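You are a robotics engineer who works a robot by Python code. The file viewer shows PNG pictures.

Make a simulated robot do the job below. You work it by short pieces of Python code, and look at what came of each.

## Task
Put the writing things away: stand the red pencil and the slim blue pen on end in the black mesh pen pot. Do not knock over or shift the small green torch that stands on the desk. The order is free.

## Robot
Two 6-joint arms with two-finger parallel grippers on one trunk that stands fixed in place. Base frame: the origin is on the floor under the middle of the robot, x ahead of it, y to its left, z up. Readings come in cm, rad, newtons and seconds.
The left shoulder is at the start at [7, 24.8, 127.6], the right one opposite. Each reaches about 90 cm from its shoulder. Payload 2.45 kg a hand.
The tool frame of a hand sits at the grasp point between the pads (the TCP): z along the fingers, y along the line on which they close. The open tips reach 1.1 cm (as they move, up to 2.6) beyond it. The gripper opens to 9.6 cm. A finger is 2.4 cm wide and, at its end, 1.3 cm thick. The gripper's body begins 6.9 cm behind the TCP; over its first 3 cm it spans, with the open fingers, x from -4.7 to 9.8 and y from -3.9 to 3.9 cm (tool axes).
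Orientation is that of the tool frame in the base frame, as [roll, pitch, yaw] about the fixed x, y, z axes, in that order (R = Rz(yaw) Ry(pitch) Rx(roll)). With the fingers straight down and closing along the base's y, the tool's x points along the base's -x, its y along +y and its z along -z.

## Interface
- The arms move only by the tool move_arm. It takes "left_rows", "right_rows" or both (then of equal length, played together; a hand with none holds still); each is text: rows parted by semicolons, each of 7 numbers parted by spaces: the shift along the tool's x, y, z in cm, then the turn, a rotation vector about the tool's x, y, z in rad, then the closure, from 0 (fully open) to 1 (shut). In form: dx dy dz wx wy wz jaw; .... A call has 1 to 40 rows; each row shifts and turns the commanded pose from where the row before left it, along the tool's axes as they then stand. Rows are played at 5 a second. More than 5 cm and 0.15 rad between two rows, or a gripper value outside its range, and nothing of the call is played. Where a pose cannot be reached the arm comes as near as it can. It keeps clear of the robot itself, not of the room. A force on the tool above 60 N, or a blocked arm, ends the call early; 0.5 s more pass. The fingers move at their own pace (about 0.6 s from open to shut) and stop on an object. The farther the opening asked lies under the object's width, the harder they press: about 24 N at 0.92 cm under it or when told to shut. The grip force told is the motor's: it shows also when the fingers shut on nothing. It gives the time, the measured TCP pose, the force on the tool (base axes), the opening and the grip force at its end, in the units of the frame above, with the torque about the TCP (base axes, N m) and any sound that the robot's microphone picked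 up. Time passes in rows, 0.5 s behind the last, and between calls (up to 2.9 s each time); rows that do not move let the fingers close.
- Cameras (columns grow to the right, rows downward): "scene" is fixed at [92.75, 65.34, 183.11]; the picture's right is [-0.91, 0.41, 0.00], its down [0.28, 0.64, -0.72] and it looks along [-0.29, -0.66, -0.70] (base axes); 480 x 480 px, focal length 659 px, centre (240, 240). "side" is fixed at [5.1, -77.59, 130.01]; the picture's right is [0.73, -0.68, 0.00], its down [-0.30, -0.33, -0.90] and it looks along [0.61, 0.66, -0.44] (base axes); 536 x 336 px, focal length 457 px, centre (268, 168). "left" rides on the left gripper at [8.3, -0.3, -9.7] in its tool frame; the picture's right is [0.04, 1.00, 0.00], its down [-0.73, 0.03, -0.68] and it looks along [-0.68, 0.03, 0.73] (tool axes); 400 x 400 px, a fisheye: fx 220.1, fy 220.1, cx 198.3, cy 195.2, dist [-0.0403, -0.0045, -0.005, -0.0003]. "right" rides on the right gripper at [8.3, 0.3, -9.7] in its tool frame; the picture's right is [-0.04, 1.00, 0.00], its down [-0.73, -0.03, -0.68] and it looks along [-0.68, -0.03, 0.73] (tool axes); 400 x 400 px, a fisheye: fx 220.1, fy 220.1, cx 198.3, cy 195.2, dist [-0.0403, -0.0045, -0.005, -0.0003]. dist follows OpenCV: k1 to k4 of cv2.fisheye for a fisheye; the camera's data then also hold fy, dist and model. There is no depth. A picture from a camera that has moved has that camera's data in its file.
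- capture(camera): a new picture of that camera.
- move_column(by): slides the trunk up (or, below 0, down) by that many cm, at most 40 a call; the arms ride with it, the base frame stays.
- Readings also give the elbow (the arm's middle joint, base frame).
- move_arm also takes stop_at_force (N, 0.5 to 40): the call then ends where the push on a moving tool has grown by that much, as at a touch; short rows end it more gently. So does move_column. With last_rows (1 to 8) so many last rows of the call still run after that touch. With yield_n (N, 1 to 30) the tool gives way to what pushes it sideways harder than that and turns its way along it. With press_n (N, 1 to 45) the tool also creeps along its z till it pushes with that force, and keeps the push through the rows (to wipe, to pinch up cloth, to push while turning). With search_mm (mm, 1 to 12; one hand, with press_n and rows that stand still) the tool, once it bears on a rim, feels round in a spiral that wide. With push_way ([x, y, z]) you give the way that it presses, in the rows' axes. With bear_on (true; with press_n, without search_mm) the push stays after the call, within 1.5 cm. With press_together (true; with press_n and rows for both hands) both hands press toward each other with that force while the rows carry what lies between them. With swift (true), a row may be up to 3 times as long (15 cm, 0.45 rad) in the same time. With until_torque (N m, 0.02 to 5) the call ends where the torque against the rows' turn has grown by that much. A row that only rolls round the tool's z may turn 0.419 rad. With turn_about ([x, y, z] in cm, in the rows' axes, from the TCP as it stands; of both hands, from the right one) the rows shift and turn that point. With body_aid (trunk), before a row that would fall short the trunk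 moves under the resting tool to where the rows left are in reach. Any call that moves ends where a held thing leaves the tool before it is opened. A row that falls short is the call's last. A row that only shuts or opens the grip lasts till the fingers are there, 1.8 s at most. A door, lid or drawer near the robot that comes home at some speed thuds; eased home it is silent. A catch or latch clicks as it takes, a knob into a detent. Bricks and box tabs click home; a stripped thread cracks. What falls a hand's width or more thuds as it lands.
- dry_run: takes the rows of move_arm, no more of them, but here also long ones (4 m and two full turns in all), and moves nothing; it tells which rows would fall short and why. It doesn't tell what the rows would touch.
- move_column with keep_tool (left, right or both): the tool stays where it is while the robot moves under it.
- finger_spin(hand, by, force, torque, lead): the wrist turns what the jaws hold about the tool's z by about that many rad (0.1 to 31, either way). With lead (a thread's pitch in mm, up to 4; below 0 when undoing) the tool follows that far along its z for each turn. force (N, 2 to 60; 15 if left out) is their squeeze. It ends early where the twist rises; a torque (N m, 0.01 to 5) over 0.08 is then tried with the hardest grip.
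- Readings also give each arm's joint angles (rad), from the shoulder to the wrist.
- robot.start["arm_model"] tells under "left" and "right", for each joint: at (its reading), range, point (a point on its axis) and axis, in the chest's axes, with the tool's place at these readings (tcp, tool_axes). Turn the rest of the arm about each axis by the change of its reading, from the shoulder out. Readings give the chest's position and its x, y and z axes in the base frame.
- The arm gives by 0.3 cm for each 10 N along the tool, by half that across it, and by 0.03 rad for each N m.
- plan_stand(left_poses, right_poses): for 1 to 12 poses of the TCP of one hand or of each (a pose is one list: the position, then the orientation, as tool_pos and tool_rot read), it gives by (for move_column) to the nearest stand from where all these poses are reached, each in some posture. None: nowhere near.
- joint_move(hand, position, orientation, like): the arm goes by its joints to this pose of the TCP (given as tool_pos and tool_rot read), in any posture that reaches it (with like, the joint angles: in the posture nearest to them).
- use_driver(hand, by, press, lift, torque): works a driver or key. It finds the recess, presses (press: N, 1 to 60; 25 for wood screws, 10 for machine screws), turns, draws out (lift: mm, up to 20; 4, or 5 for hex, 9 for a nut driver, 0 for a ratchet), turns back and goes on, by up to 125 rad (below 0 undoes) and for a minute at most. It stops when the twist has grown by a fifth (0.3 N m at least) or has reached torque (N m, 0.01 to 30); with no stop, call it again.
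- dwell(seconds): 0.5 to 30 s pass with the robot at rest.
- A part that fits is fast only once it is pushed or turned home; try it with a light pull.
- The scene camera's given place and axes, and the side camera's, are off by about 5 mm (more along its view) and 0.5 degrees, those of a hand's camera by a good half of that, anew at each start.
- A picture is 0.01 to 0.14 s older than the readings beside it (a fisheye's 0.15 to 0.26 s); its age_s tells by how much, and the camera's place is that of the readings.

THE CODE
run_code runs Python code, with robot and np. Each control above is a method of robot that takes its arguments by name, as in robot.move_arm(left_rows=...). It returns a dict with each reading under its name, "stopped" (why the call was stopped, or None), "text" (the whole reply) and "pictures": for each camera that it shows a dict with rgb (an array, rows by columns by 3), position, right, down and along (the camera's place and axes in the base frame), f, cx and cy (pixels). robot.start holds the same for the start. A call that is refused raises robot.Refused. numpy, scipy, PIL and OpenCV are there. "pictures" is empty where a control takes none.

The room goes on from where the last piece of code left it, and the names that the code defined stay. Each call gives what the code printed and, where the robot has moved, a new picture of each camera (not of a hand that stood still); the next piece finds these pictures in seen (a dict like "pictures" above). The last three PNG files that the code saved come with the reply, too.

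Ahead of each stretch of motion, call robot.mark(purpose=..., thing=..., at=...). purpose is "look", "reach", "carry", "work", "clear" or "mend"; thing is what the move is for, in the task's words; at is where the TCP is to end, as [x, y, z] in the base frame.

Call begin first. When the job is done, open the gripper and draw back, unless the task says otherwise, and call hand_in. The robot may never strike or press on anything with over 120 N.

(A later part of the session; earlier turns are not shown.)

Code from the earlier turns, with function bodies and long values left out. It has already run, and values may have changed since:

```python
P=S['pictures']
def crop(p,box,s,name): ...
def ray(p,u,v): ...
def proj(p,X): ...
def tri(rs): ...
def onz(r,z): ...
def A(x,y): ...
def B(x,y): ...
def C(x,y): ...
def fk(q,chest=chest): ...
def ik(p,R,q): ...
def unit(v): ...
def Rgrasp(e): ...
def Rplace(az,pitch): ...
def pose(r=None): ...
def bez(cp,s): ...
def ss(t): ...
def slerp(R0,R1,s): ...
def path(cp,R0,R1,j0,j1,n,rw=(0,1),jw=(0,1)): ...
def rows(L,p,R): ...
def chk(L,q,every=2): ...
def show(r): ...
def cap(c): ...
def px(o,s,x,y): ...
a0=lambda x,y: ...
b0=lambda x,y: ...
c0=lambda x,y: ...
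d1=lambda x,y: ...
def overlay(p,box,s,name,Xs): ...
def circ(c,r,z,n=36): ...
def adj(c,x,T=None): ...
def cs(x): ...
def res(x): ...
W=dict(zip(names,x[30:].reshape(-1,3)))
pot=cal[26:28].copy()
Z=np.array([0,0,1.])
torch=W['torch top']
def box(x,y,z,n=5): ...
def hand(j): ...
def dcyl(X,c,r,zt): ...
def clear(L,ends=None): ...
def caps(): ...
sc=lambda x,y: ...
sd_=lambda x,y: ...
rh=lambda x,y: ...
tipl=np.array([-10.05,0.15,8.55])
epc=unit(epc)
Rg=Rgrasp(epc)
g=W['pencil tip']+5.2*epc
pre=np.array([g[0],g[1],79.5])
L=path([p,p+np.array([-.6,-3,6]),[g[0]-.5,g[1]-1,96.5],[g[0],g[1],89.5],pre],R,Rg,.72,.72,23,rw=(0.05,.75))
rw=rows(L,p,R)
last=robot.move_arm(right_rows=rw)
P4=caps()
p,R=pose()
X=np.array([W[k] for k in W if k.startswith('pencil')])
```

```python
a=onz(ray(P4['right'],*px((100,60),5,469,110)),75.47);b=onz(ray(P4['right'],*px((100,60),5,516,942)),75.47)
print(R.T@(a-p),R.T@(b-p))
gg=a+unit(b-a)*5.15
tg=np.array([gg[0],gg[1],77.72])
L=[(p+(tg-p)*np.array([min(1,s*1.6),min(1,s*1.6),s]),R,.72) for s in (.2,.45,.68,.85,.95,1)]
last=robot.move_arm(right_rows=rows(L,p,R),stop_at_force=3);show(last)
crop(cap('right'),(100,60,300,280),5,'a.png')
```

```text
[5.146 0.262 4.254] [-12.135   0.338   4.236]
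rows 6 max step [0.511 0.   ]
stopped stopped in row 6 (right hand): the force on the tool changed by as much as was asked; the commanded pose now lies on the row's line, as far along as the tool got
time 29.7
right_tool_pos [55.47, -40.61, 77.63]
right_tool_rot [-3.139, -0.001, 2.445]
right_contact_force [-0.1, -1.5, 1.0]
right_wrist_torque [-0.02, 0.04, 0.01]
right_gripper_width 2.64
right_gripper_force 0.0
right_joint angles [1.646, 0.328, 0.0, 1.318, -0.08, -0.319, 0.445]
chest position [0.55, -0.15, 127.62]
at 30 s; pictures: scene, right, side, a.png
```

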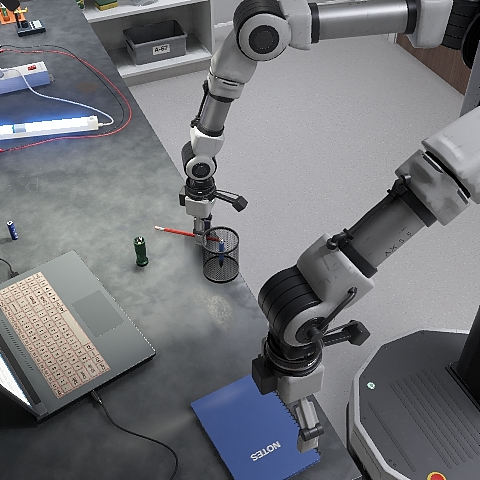

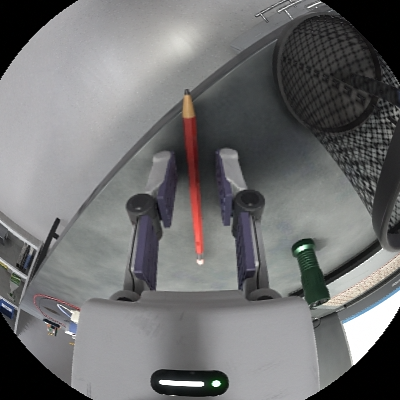

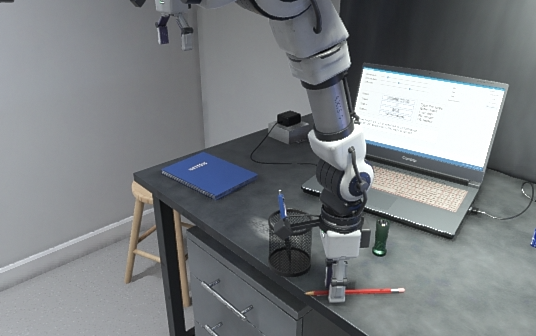

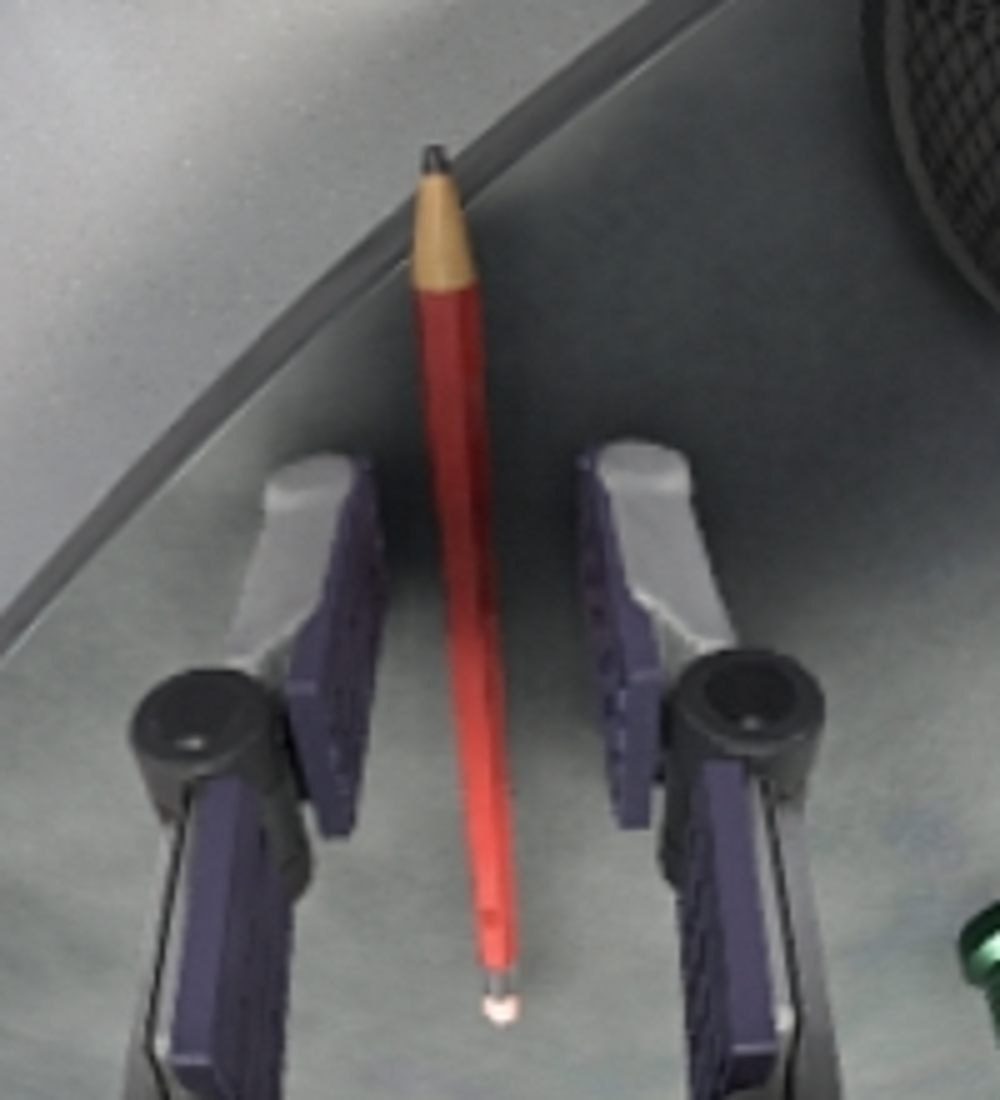

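```python
last=robot.move_arm(right_rows='0 -0.12 -0.08 0 0 0 0.82; 0 0 0 0 0 0 0.92; 0 0 0 0 0 0 1');show(last)
P4=caps();p,R=pose()
crop(P4['right'],(100,60,300,280),5,'a.png')
crop(P4['side'],(250,170,350,285),8,'b.png')
crop(P4['scene'],(180,200,260,295),9,'c.png')
tipl=np.array([-12.35,0.05,2.25]);topl=np.array([5.15,0.05,2.25])
Rp=Rplace(66,10)
foot=np.r_[pot+np.array([1.3,-1.3]),75.3]
above=foot+Z*13-Rp@tipl
L=path([p,p+Z*15,[above[0],above[1]-7,103],above],R,Rp,1,1,28,rw=(0.14,1))
clear(L,(tipl,topl))
for a in (40,):
    t2=np.array([-12.35*np.cos(np.radians(a)),0,2.25+12.35*np.sin(np.radians(a))])
    print([(round(dcyl((q+Q@t2)[None],pot,4.15,84.75),1),round(dcyl((q+Q@t2)[None],torch,1.4,82.2),1)) for q,Q,j in L])
rw=rows(L,p,R);print(robot.dry_run(right_rows=rw)['text'])
```

```text
stopped None
time 30.6
right_tool_pos [55.42, -40.77, 77.75]
right_tool_rot [-3.141, 0.001, 2.444]
right_contact_force [0.4, -0.5, -0.1]
right_wrist_torque [0.0, 0.0, -0.01]
right_gripper_width 0.77
right_gripper_force 24.1
right_joint angles [1.648, 0.332, 0.0, 1.323, -0.08, -0.316, 0.44]
chest position [0.56, -0.15, 127.62]
 0 [ 55.4 -40.8  77.9] hand pot 2.4 torch 8.4 z 75.3 | obj pot 4.7 torch 9.7 foot [ 64.9 -48.7  75.7] [ 1.64  0.33  0.    1.29 -0.07 -0.34  0.43] 0.0
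 1 [ 55.4 -40.8  78.4] hand pot 2.4 torch 8.6 z 75.8 | obj pot 4.7 torch 9.7 foot [ 64.9 -48.7  76.2] [ 1.65  0.33  0.    1.3  -0.08 -0.34  0.44] 0.0
 2 [ 55.4 -40.8  79.2] hand pot 2.7 torch 8.9 z 76.6 | obj pot 4.7 torch 9.7 foot [ 64.9 -48.7  76.9] [ 1.67  0.33  0.    1.33 -0.1  -0.34  0.46] 0.0
 3 [ 55.4 -40.7  80.2] hand pot 3.3 torch 9.4 z 77.6 | obj pot 4.7 torch 9.6 foot [ 64.9 -48.6  78. ] [ 1.7   0.34  0.    1.35 -0.13 -0.34  0.48] 0.0
 4 [ 55.5 -40.7  81.4] hand pot 3.9 torch 10.1 z 78.8 | obj pot 4.6 torch 9.7 foot [ 64.9 -48.6  79.1] [ 1.73  0.35  0.    1.38 -0.14 -0.35  0.49] 0.0
 5 [ 55.5 -40.7  82.9] hand pot 3.9 torch 10.9 z 80.2 | obj pot 4.4 torch 9.7 foot [ 64.8 -48.7  80.3] [ 1.77  0.36  0.    1.4  -0.12 -0.38  0.48] 0.0
 6 [ 55.5 -40.6  84.4] hand pot 3.9 torch 11.4 z 81.7 | obj pot 4.1 torch 9.9 foot [ 64.6 -48.7  81.5] [ 1.8   0.38  0.    1.41 -0.08 -0.41  0.45] 0.0
 7 [ 55.6 -40.4  86.1] hand pot 4.2 torch 11.8 z 83.2 | obj pot 3.8 torch 10.0 foot [ 64.3 -48.8  82.7] [ 1.84  0.4   0.    1.42 -0.02 -0.46  0.41] 0.0
 8 [ 55.6 -40.3  87.8] hand pot 4.0 torch 12.0 z 84.8 | obj pot 3.6 torch 10.3 foot [ 64.  -48.7  83.8] [ 1.88  0.43  0.    1.42  0.04 -0.52  0.38] 0.0
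 9 [ 55.7 -40.   89.5] hand pot 4.5 torch 12.5 z 86.5 | obj pot 4.5 torch 10.7 foot [ 63.6 -48.6  84.9] [ 1.91  0.45  0.    1.42  0.1  -0.58  0.36] 0.0
10 [ 55.8 -39.7  91.2] hand pot 5.6 torch 13.1 z 88.1 | obj pot 5.9 torch 11.1 foot [ 63.2 -48.4  85.8] [ 1.93  0.48  0.    1.41  0.16 -0.66  0.35] 0.0
11 [ 55.9 -39.4  92.8] hand pot 7.0 torch 13.9 z 89.6 | obj pot 7.4 torch 11.4 foot [ 62.7 -48.   86.6] [ 1.96  0.51  0.    1.4   0.22 -0.73  0.34] 0.0
12 [ 56.1 -39.   94.3] hand pot 8.3 torch 14.8 z 91.1 | obj pot 8.6 torch 11.7 foot [ 62.2 -47.4  87.3] [ 1.97  0.53  0.    1.39  0.29 -0.8   0.35] 0.0
13 [ 56.2 -38.5  95.7] hand pot 9.2 torch 15.8 z 92.5 | obj pot 9.6 torch 11.9 foot [ 61.6 -46.7  87.9] [ 1.98  0.56  0.    1.38  0.36 -0.86  0.35] 0.0
14 [ 56.3 -38.   97. ] hand pot 9.9 torch 16.7 z 93.8 | obj pot 10.2 torch 12.0 foot [ 61.1 -45.7  88.4] [ 1.99  0.58  0.    1.37  0.43 -0.92  0.36] 0.0
15 [ 56.4 -37.4  98.1] hand pot 10.7 torch 17.6 z 95.0 | obj pot 10.4 torch 12.1 foot [ 60.5 -44.6  88.7] [ 1.99  0.6   0.    1.37  0.5  -0.98  0.37] 0.0
16 [ 56.5 -36.7  99. ] hand pot 11.4 torch 18.4 z 96.0 | obj pot 10.1 torch 12.2 foot [ 60.  -43.4  88.9] [ 1.99  0.62  0.    1.38  0.58 -1.02  0.38] 0.0
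17 [ 56.6 -36.1  99.8] hand pot 12.1 torch 19.1 z 96.8 | obj pot 9.4 torch 12.4 foot [ 59.4 -42.   89. ] [ 1.99  0.63  0.    1.39  0.67 -1.06  0.38] 0.0
18 [ 56.7 -35.4 100.3] hand pot 12.8 torch 19.7 z 97.5 | obj pot 8.4 torch 12.6 foot [ 59.  -40.5  89.1] [ 1.98  0.64  0.    1.4   0.75 -1.1   0.38] 0.0
19 [ 56.8 -34.7 100.7] hand pot 13.4 torch 20.2 z 98.1 | obj pot 7.1 torch 12.9 foot [ 58.5 -39.   89.1] [ 1.97  0.65  0.    1.42  0.84 -1.13  0.38] 0.0
20 [ 56.9 -34.  101. ] hand pot 13.8 torch 20.6 z 98.5 | obj pot 5.8 torch 13.2 foot [ 58.2 -37.4  89. ] [ 1.95  0.66  0.    1.44  0.92 -1.15  0.37] 0.0
21 [ 56.9 -33.3 101.1] hand pot 14.1 torch 20.6 z 98.8 | obj pot 4.8 torch 13.7 foot [ 57.8 -36.   88.9] [ 1.94  0.66  0.    1.47  1.01 -1.18  0.36] 0.0
22 [ 56.9 -32.7 101.1] hand pot 14.3 torch 20.3 z 98.4 | obj pot 4.2 torch 14.2 foot [ 57.6 -34.6  88.7] [ 1.92  0.66  0.    1.49  1.08 -1.21  0.34] 0.0
23 [ 56.9 -32.1 101.1] hand pot 14.4 torch 20.0 z 98.1 | obj pot 3.9 torch 14.7 foot [ 57.4 -33.4  88.6] [ 1.9   0.65  0.    1.51  1.15 -1.23  0.33] 0.0
24 [ 57.  -31.6 101. ] hand pot 14.1 torch 19.7 z 97.8 | obj pot 3.7 torch 15.2 foot [ 57.2 -32.4  88.5] [ 1.88  0.65  0.    1.52  1.2  -1.26  0.32] 0.0
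25 [ 57.  -31.3 100.9] hand pot 13.7 torch 19.5 z 97.6 | obj pot 3.6 torch 15.5 foot [ 57.1 -31.6  88.4] [ 1.87  0.64  0.    1.53  1.25 -1.28  0.31] 0.0
26 [ 57.  -31.1 100.9] hand pot 13.4 torch 19.4 z 97.5 | obj pot 3.6 torch 15.8 foot [ 57.1 -31.1  88.3] [ 1.86  0.64  0.    1.54  1.27 -1.29  0.3 ] 0.0
27 [ 57.  -31.  100.9] hand pot 13.3 torch 19.4 z 97.4 | obj pot 3.5 torch 15.9 foot [ 57.  -30.9  88.3] [ 1.86  0.64  0.    1.54  1.28 -1.29  0.3 ] 0.0
[(np.float64(14.4), np.float64(9.8)), (np.float64(14.4), np.float64(9.8)), (np.float64(14.4), np.float64(9.8)), (np.float64(14.4), np.float64(9.8)), (np.float64(14.3), np.float64(9.7)), (np.float64(14.1), np.float64(9.7)), (np.float64(13.8), np.float64(9.7)), (np.float64(13.3), np.float64(9.6)), (np.float64(12.7), np.float64(9.5)), (np.float64(12.0), np.float64(9.4)), (np.float64(11.0), np.float64(9.3)), (np.float64(10.0), np.float64(9.2)), (np.float64(8.8), np.float64(9.2)), (np.float64(7.4), np.float64(9.2)), (np.float64(6.0), np.float64(9.5)), (np.float64(4.5), np.float64(10.0)), (np.float64(3.1), np.float64(10.8)), (np.float64(2.3), np.float64(11.7)), (np.float64(2.4), np.float64(12.7)), (np.float64(3.0), np.float64(13.8)), (np.float64(3.5), np.float64(14.8)), (np.float64(4.0), np.float64(15.8)), (np.float64(4.4), np.float64(16.7)), (np.float64(5.0), np.float64(17.6)), (np.float64(5.5), np.float64(18.2)), (np.float64(5.9), np.float64(18.7)), (np.float64(6.1), np.float64(19.0)), (np.float64(6.2), np.float64(19.1))]
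rows 28 max step [1.733 0.114]
every row is in reach
at 31 s; pictures: scene, right, side, a.png, b.png, c.png
```

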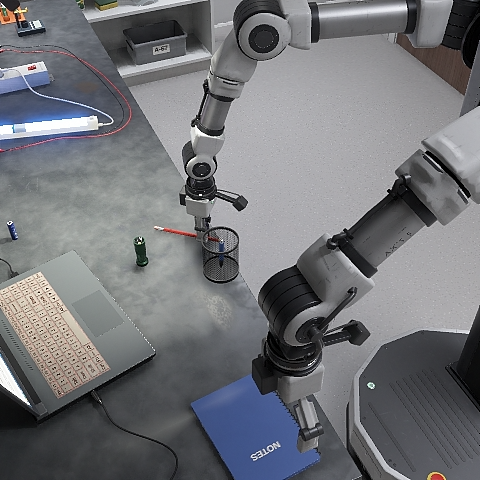

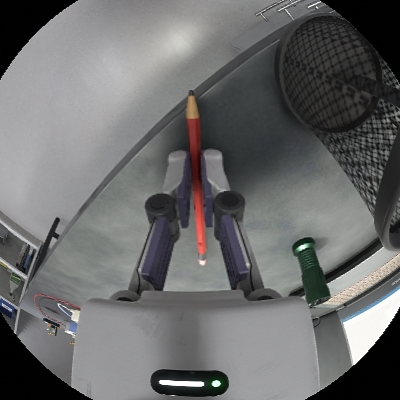

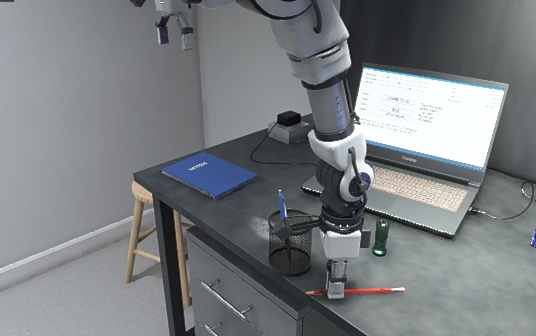

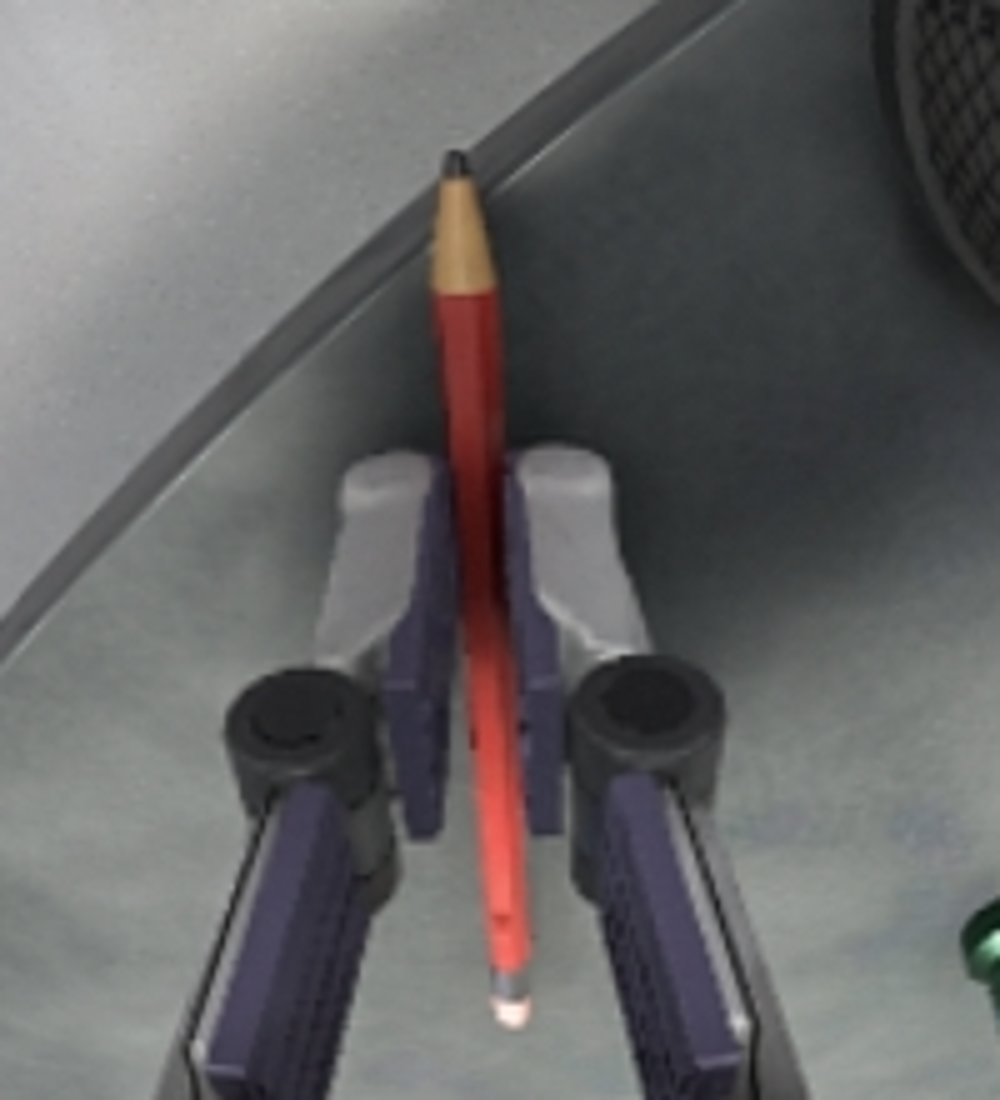

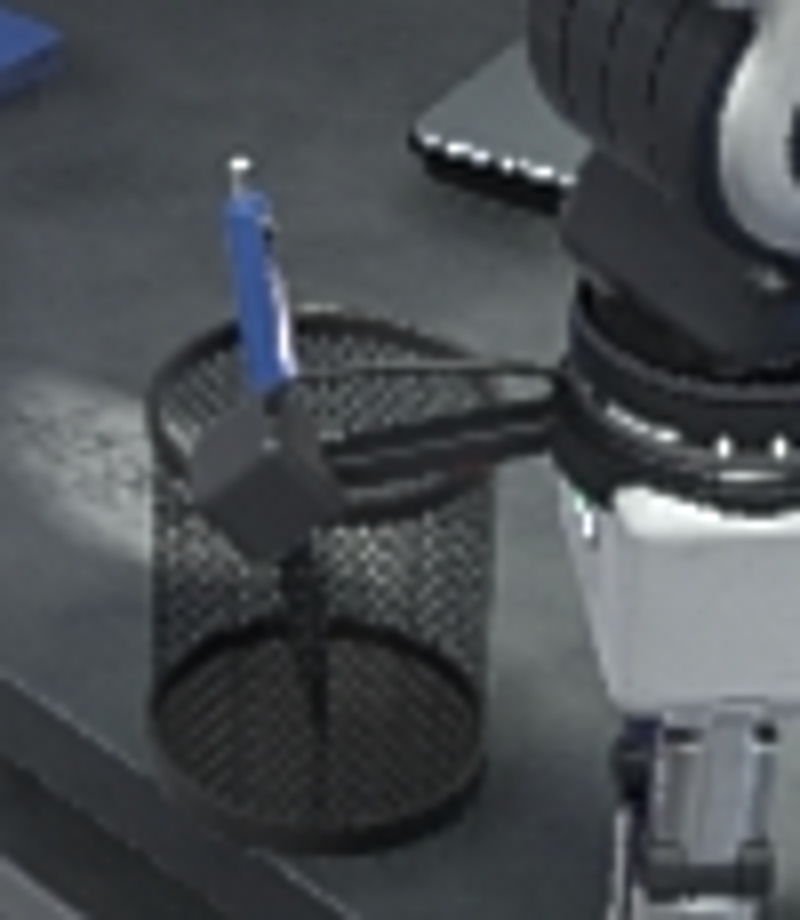

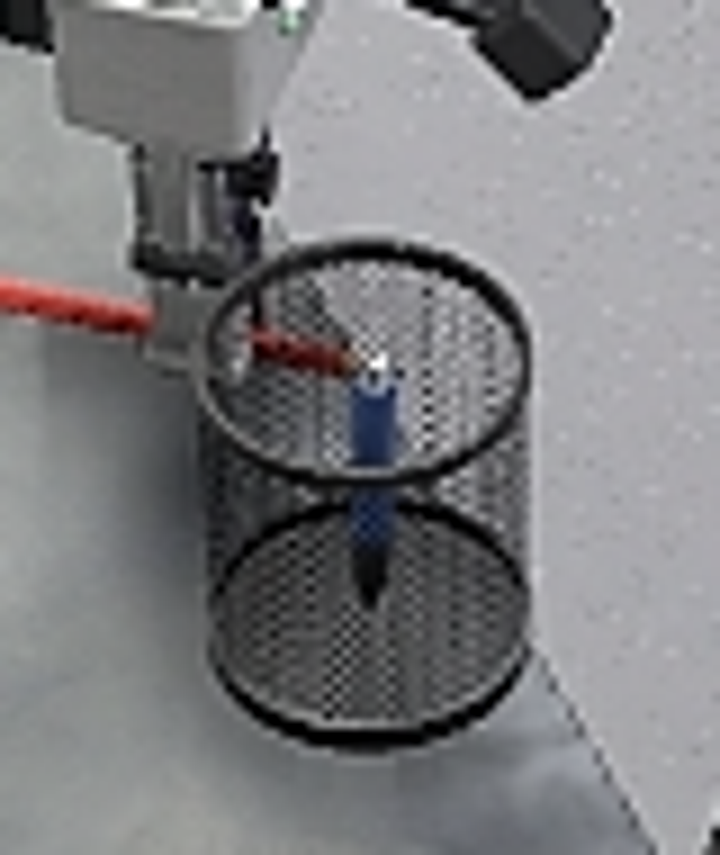

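```python
robot.mark(purpose="carry",thing="red pencil",at=[float(v) for v in foot-Rp@tipl])
last=robot.move_arm(right_rows=rw);show(last)
P4=caps();p,R=pose();print(p+R@tipl)
X=np.r_[circ(pot,3.97,84.55,18),[p+R@tipl,p+R@topl]]
overlay(P4['right'],(100,70,300,320),4,'a.png',X)
overlay(P4['side'],(240,100,370,285),5,'b.png',X)
overlay(P4['scene'],(160,140,270,295),6,'c.png',X)
```

```text
stopped None
time 36.4
right_tool_pos [56.93, -30.79, 100.98]
right_tool_rot [3.12, -1.394, 1.174]
right_contact_force [-1.2, -0.5, 0.2]
right_wrist_torque [-0.01, 0.0, -0.02]
right_gripper_width 0.77
right_gripper_force 23.4
right_joint angles [1.883, 0.648, 0.0, 1.58, 1.276, -1.274, 0.279]
chest position [0.54, -0.21, 127.63]
[ 57.037 -30.79   88.427]
at 36 s; pictures: scene, right, side, a.png, b.png, c.png
```

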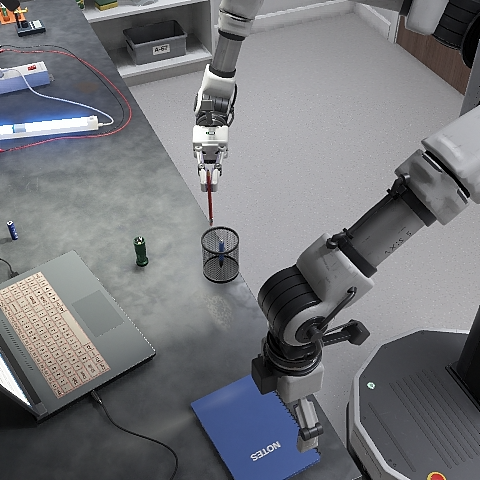

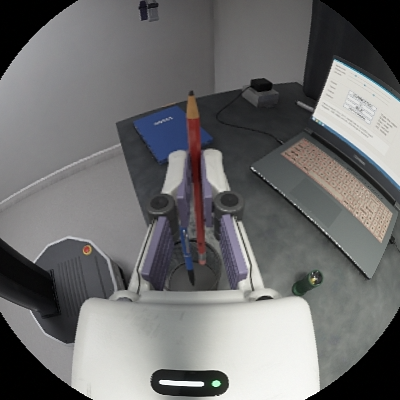

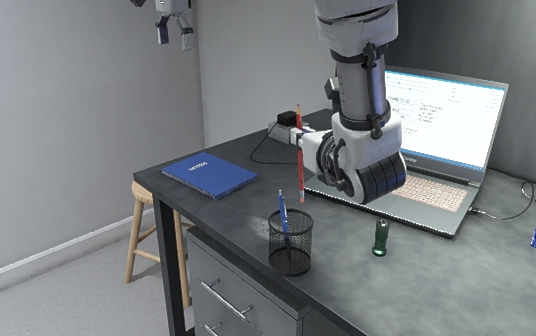

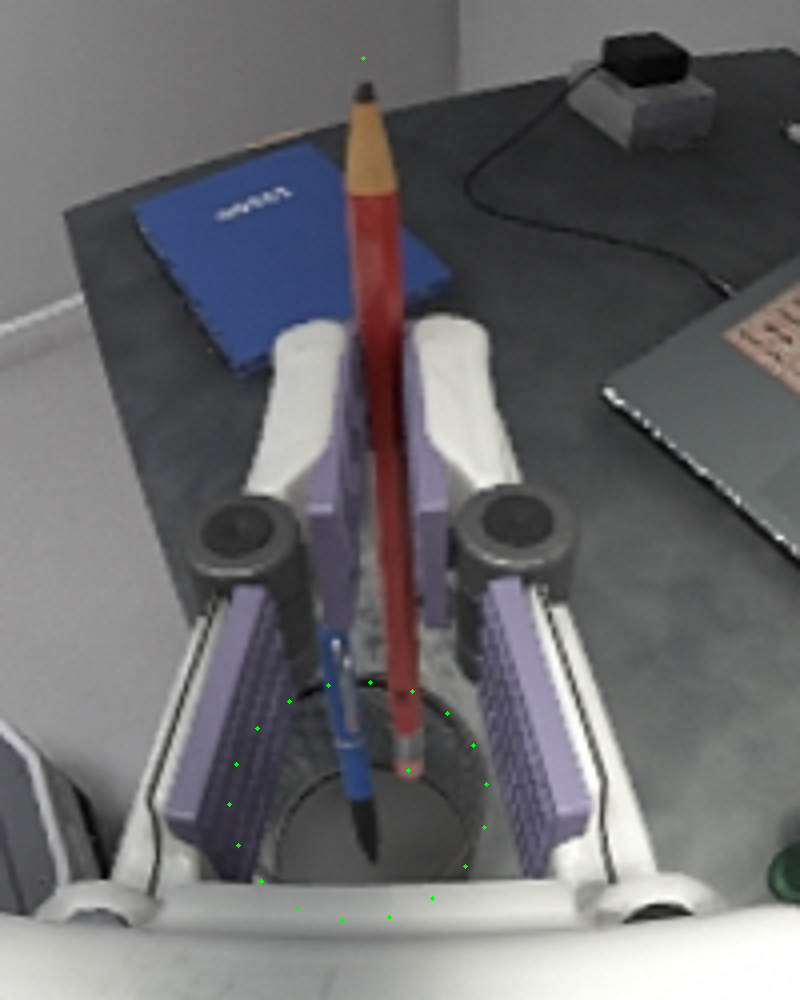

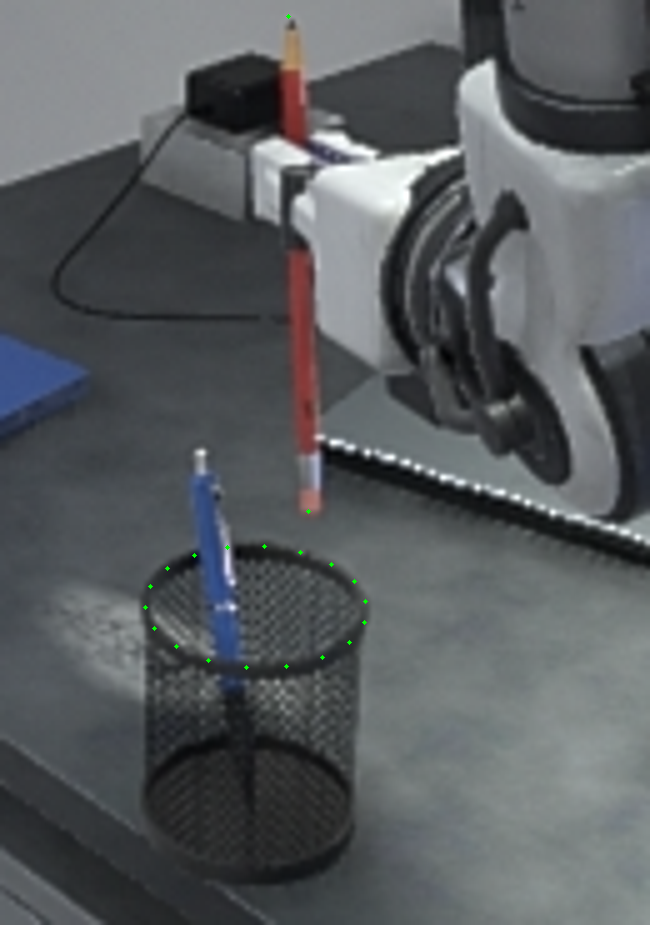

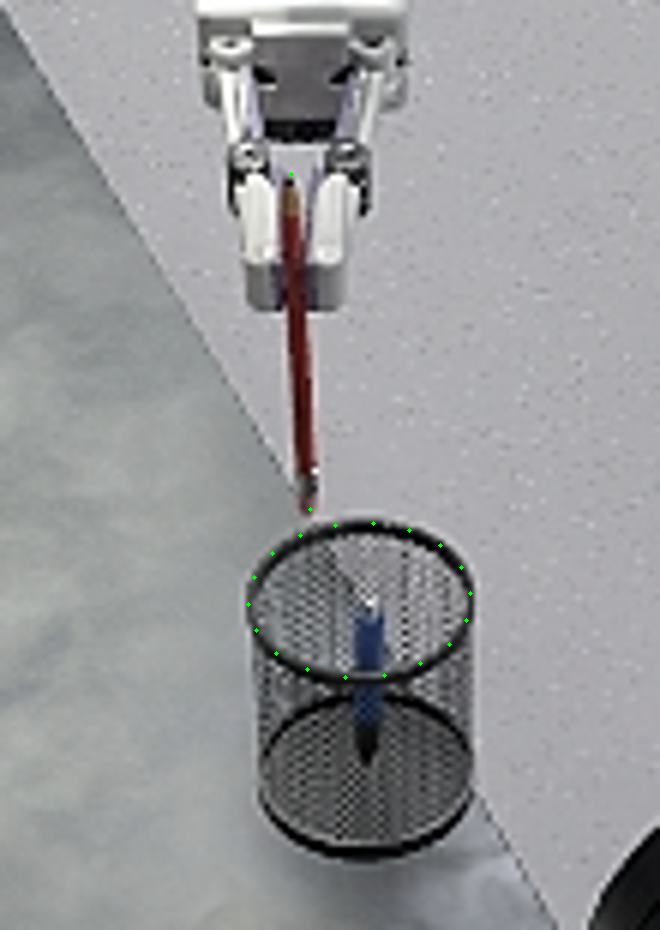

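```python
sc=lambda x,y:ray(P4['scene'],*px((160,140),6,x,y));sd_=lambda x,y:ray(P4['side'],*px((240,100),5,x,y));rh=lambda x,y:ray(P4['right'],*px((100,70),4,x,y))
pt,e=tri([sc(371,603),sd_(200,451)]);pf,e2=tri([sc(368,765),rh(374,864)]);print(pt,e,pf,e2)
pen=np.linspace(pf,pt,60)
foot=np.r_[pot+np.array([1.25,-1.45]),75.35]
fin=foot-R@tipl
cl=[]
for j in (1,.74):
    H=fin+hand(j)@R.T;cl+=[np.linalg.norm(H[:,None]-pen[None],axis=2).min()-.8,dcyl(H,pot,4.15,84.75)]
print(cl,np.linalg.norm((fin+np.linspace(tipl,topl,40)@R.T)[:,None]-pen[None],axis=2).min())
if min(cl)>.8:
    robot.mark(purpose="carry",thing="red pencil",at=[float(v) for v in fin])
    L=path([p,fin+Z*1.1],R,R,1,1,11)
    last=robot.move_arm(right_rows=rows(L,p,R));show(last)
    if last['stopped'] is None:
        p,R=pose();d=(p+R@tipl)[2]-75.35
        L=[(p-Z*d*s,R,1) for s in (.3,.55,.75,.9,1)]
        last=robot.move_arm(right_rows=rows(L,p,R),stop_at_force=2.5);show(last)
    P4=caps();p,R=pose();print(p+R@tipl)
    X=[p+R@tipl,p+R@topl]
    overlay(P4['right'],(100,70,300,320),4,'a.png',X)
    overlay(P4['side'],(250,150,350,285),7,'b.png',X)
    overlay(P4['scene'],(180,190,260,295),9,'c.png',X)
```

```text
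[ 56.988 -25.367  88.635] [0.01, 0.01] [ 55.63  -29.702  75.823] [0.04, 0.04]
[np.float64(1.1785135102455107), np.float64(1.5072486313909081), np.float64(1.2171368763350106), np.float64(1.5047879482264648)] 1.906299971647637
rows 11 max step [1.629 0.   ]
stopped None
time 39.1
right_tool_pos [56.8, -30.98, 88.8]
right_tool_rot [3.12, -1.394, 1.174]
right_contact_force [-0.1, 0.1, 0.1]
right_wrist_torque [0.0, 0.04, 0.0]
right_gripper_width 0.77
right_gripper_force 23.6
right_joint angles [1.499, 0.517, 0.0, 1.264, 1.445, -1.457, 0.232]
chest position [0.55, -0.19, 127.63]
rows 5 max step [0.269 0.   ]
stopped None
time 40.3
right_tool_pos [56.86, -31.09, 87.92]
right_tool_rot [3.119, -1.393, 1.176]
right_contact_force [0.2, 0.5, 0.5]
right_wrist_torque [-0.02, -0.01, 0.01]
right_gripper_width 0.77
right_gripper_force 23.5
right_joint angles [1.471, 0.508, 0.0, 1.23, 1.456, -1.468, 0.241]
chest position [0.55, -0.19, 127.62]
[ 56.964 -31.102  75.367]
at 40 s; pictures: scene, right, side, a.png, b.png, c.png
```

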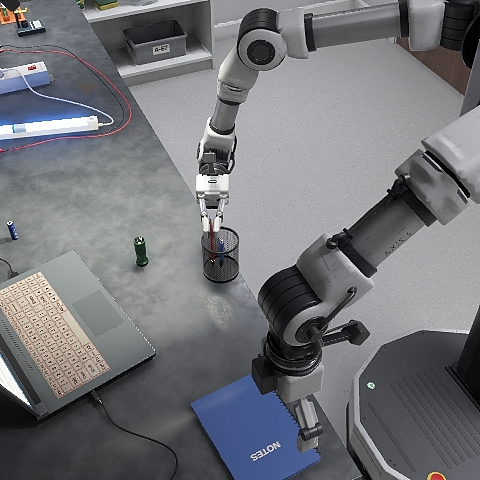

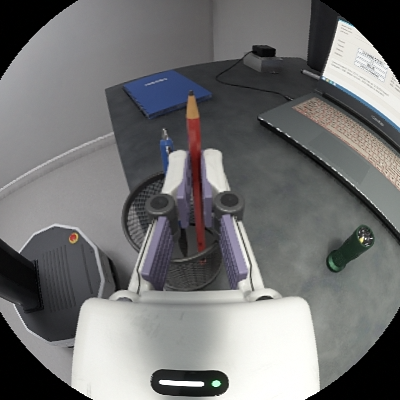

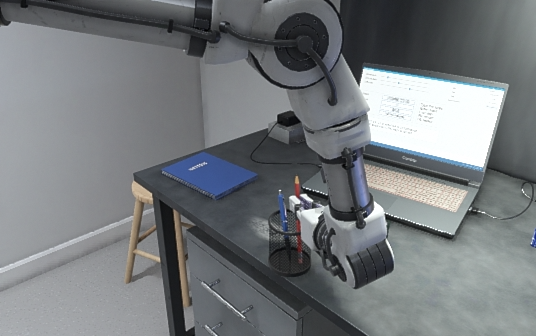

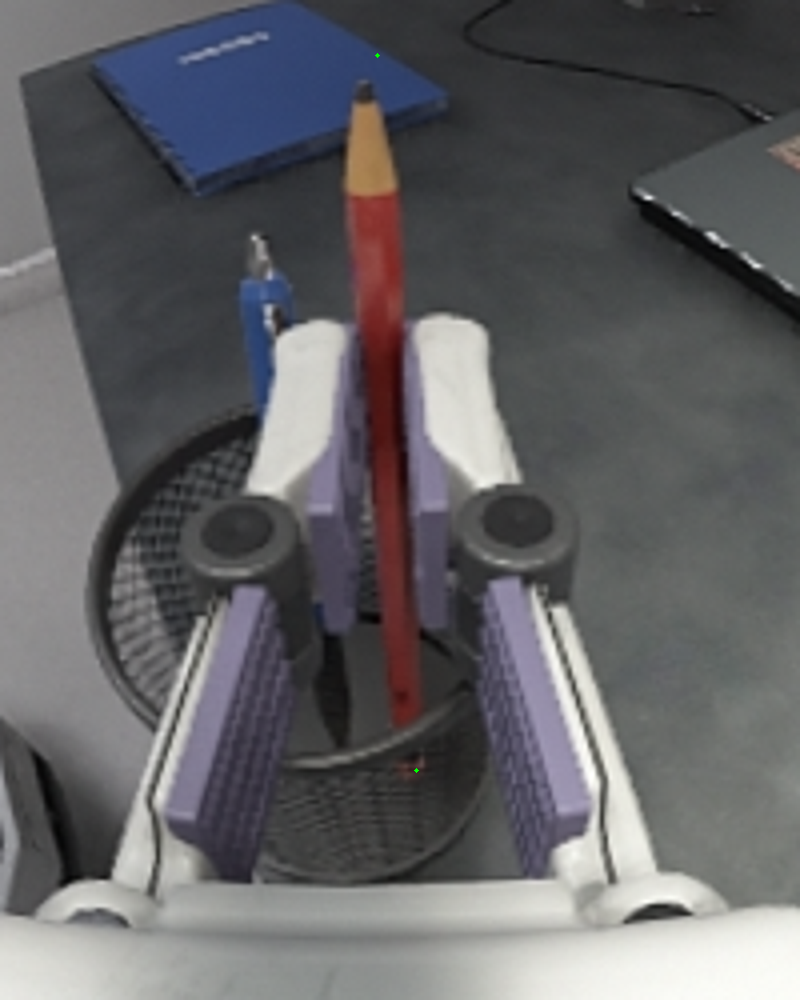

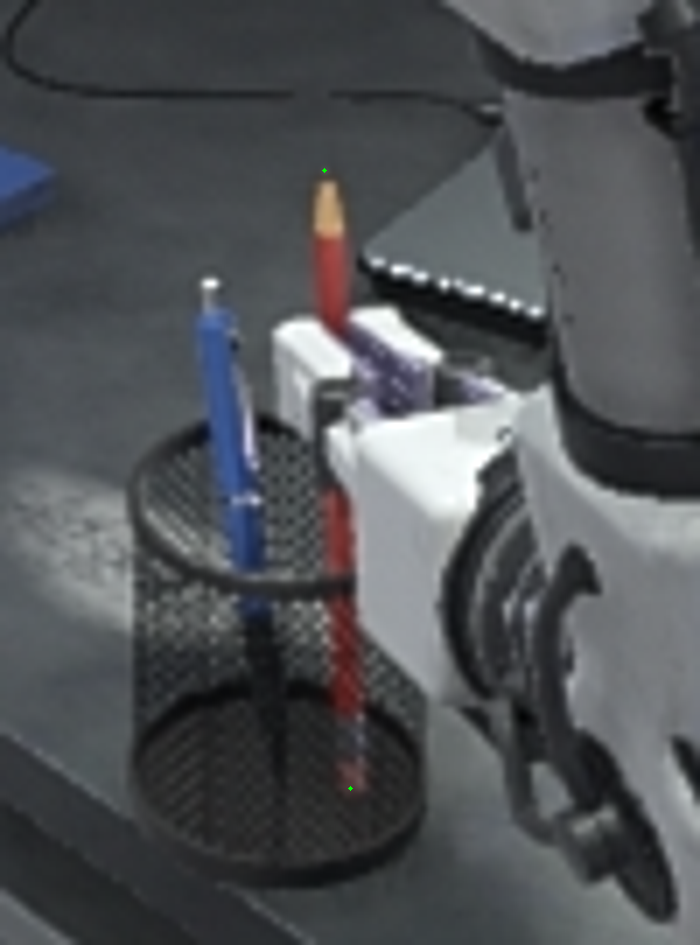

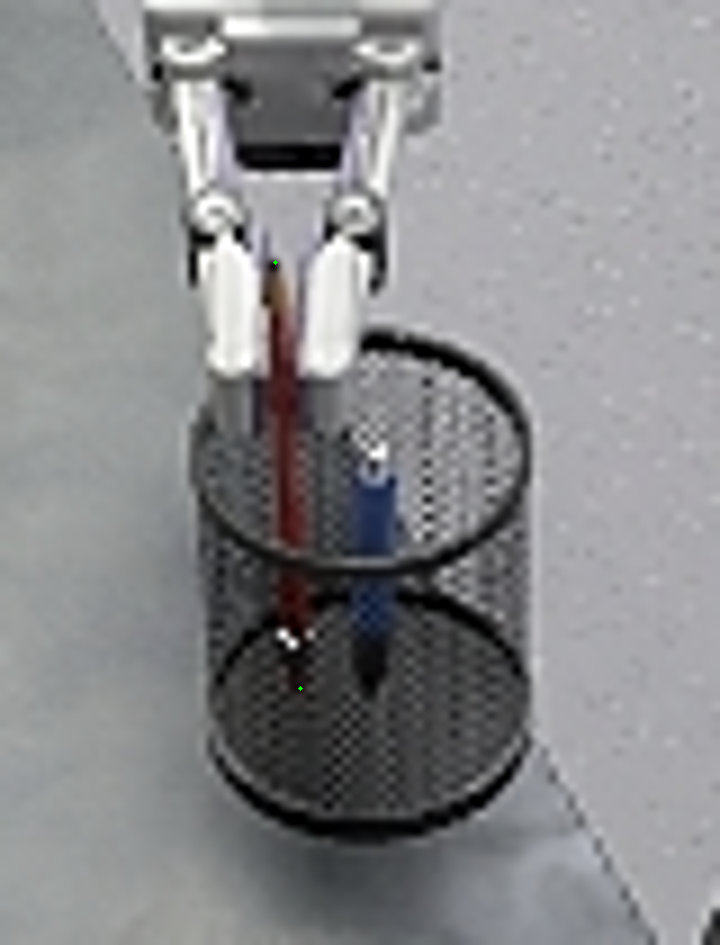

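```python
p,R=pose()
end=p-12*R[:,2]+Z*12
robot.mark(purpose="clear",thing="red pencil",at=[float(v) for v in end])
L=[(p,R,.86),(p,R,.74),(p,R,.72)]+path([p,p-7*R[:,2]+Z*1.5,end],R,R,.72,0,12,jw=(.35,.9))
last=robot.move_arm(right_rows=rows(L,p,R));print(last['text'])
P6=caps()
crop(P6['scene'],(120,200,270,330),7,'a.png')
crop(P6['side'],(250,160,430,320),6,'b.png')
crop(P6['right'],(120,100,320,300),5,'c.png')
```

```text
rows 15 max step [2.4 0. ]
time: 44.3
left_tool_pos: [68.0, 24.7, 106.67]
left_tool_rot: [3.139, -0.003, 3.14]
left_contact_force: [-0.4, -1.4, -0.2]
left_wrist_torque: [0.05, -0.01, 0.02]
left_gripper_width: 9.61
left_gripper_force: 0.1
left_joint angles: [2.107, 0.0, 0.0, 1.19, 0.0, -0.915, 0.0]
left_elbow: [41.07, 24.74, 144.16]
right_tool_pos: [52.05, -41.81, 101.94]
right_tool_rot: [-3.141, -1.394, 1.149]
right_contact_force: [-0.3, 0.4, -0.5]
right_wrist_torque: [-0.02, -0.02, -0.01]
right_gripper_width: 9.62
right_gripper_force: 0.0
right_joint angles: [1.96, 0.951, 0.0, 1.478, 0.925, -1.304, 0.447]
right_elbow: [28.5, -55.27, 132.77]
right joints allow a turn about the tool's z of: [2.443, -3.316]
trunk travel left (down, up): [-76.0, 8.0]
chest position: [0.51, -0.22, 127.52]
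chest axes: [[1.0, 0.0, -0.0042], [0.0, 1.0, 0.0016], [0.0042, -0.0016, 1.0]]
at 44 s; pictures: scene, right, side, a.png, b.png, c.png
```

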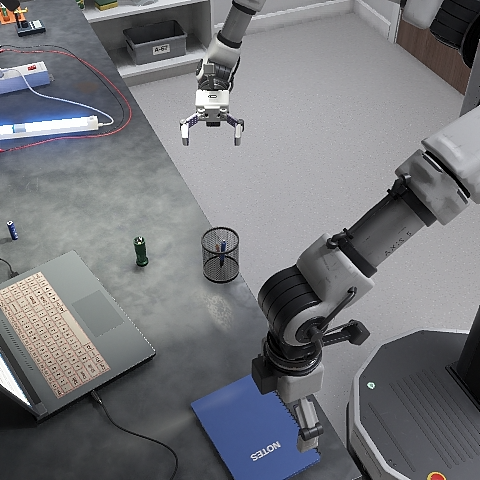

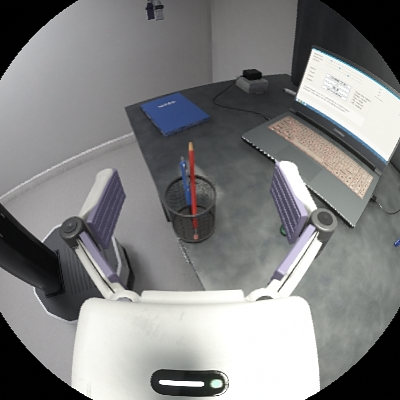

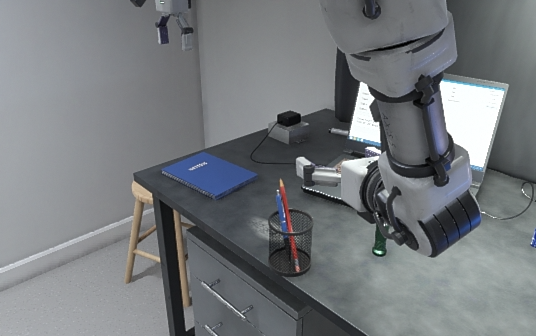

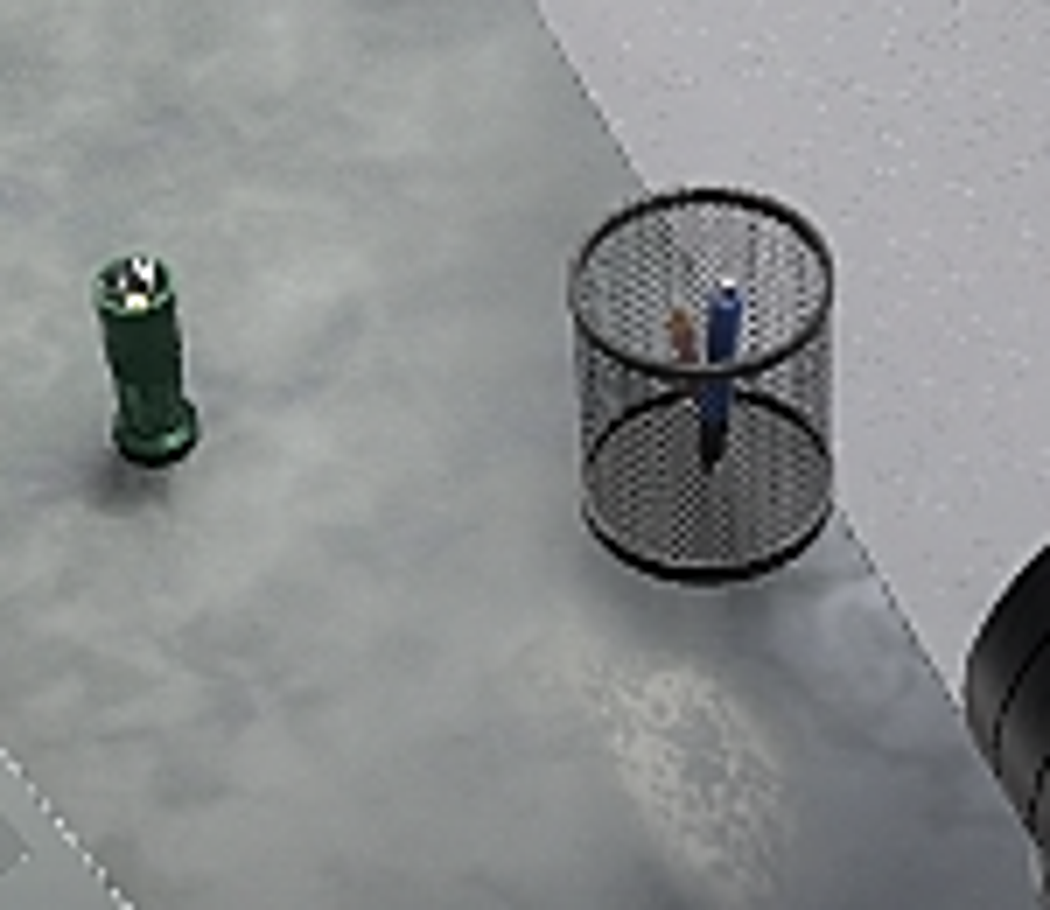

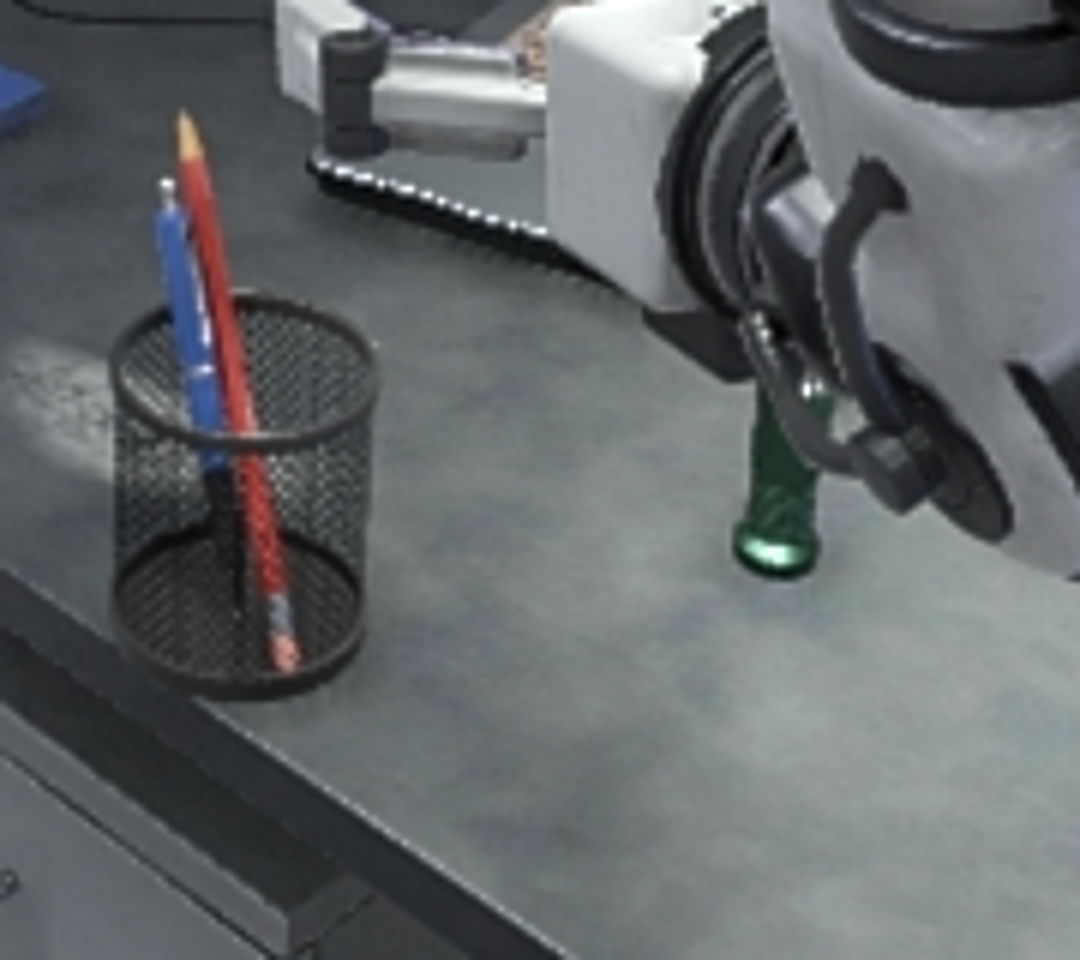

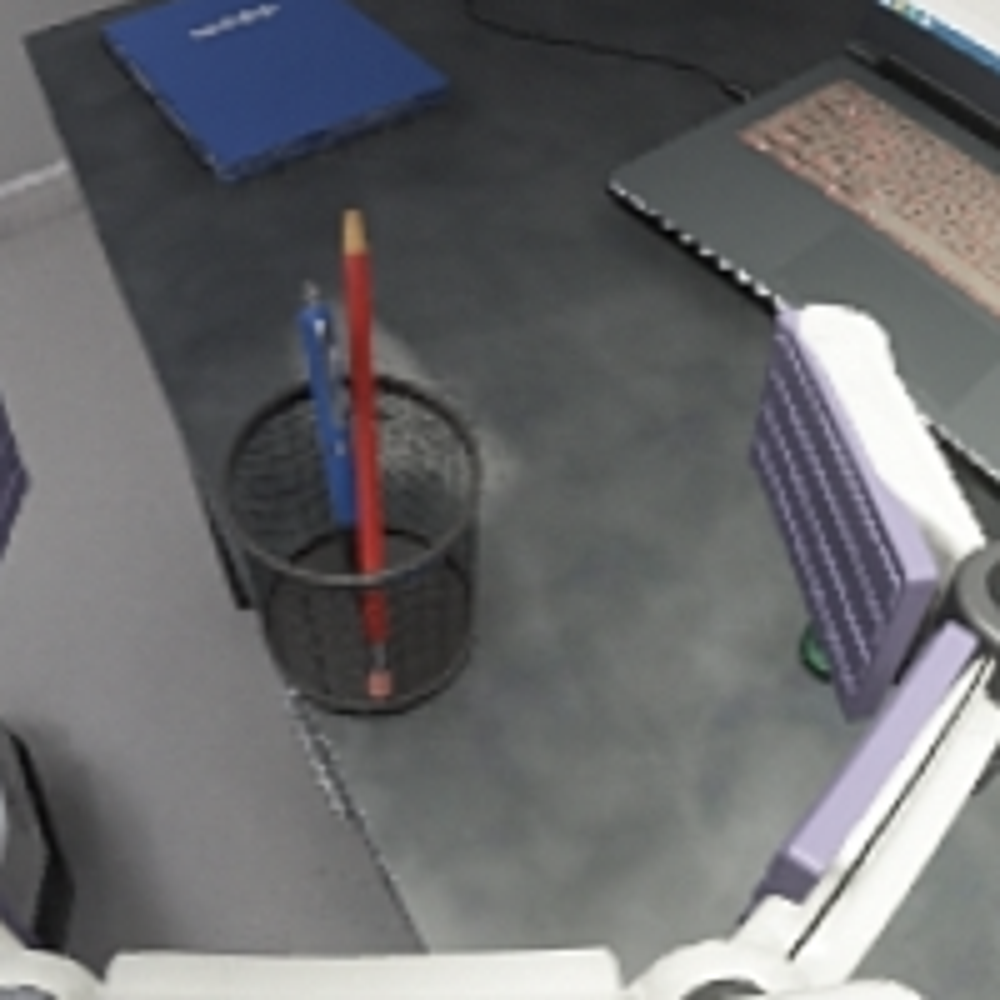

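```python
sc=lambda x,y:ray(P6['scene'],*px((120,200),7,x,y));sd_=lambda x,y:ray(P6['side'],*px((250,160),6,x,y));rh=lambda x,y:ray(P6['right'],*px((120,100),5,x,y))
for n,t,f in (('pencil',[sc(676,312),sd_(184,110),rh(352,210)],[sd_(288,668),rh(380,692)]),('pen',[sc(728,286),sd_(167,183),rh(311,286)],[sc(708,474),sd_(240,603)])):
    a,e=tri(t);b,e2=tri(f);print(n,a,e,b,e2,np.degrees(np.arccos(unit(a-b)[2])),np.linalg.norm(b[:2]-pot))
P7=caps()
for n,c,(x0,y0,x1,y1) in (('torch','scene',(125,230,157,274)),('pot','scene',(198,270,244,290))):
    A_=P[c]['rgb'][y0:y1,x0:x1].mean(2);B_=P7[c]['rgb'][y0:y1,x0:x1].mean(2);print(n,np.abs(A_-B_).mean(),np.corrcoef(A_.ravel(),B_.ravel())[0,1])
crop(P7['side'],(250,160,430,320),6,'b.png')
```

```text
pencil [ 58.686 -23.723  89.694] [0.12, 0.15, 0.21] [ 54.776 -32.522  75.434] [0.1, 0.1] 34.0270822146853 3.0392458433557756
pen [ 56.525 -25.217  88.551] [0.06, 0.13, 0.14] [ 55.643 -29.704  75.768] [0.01, 0.01] 19.68155537586509 0.11173950197094686
torch 0.8948863636363636 0.999495654497653
pot 20.575724637681162 0.9454517203073209
at 44 s; pictures: b.png
```

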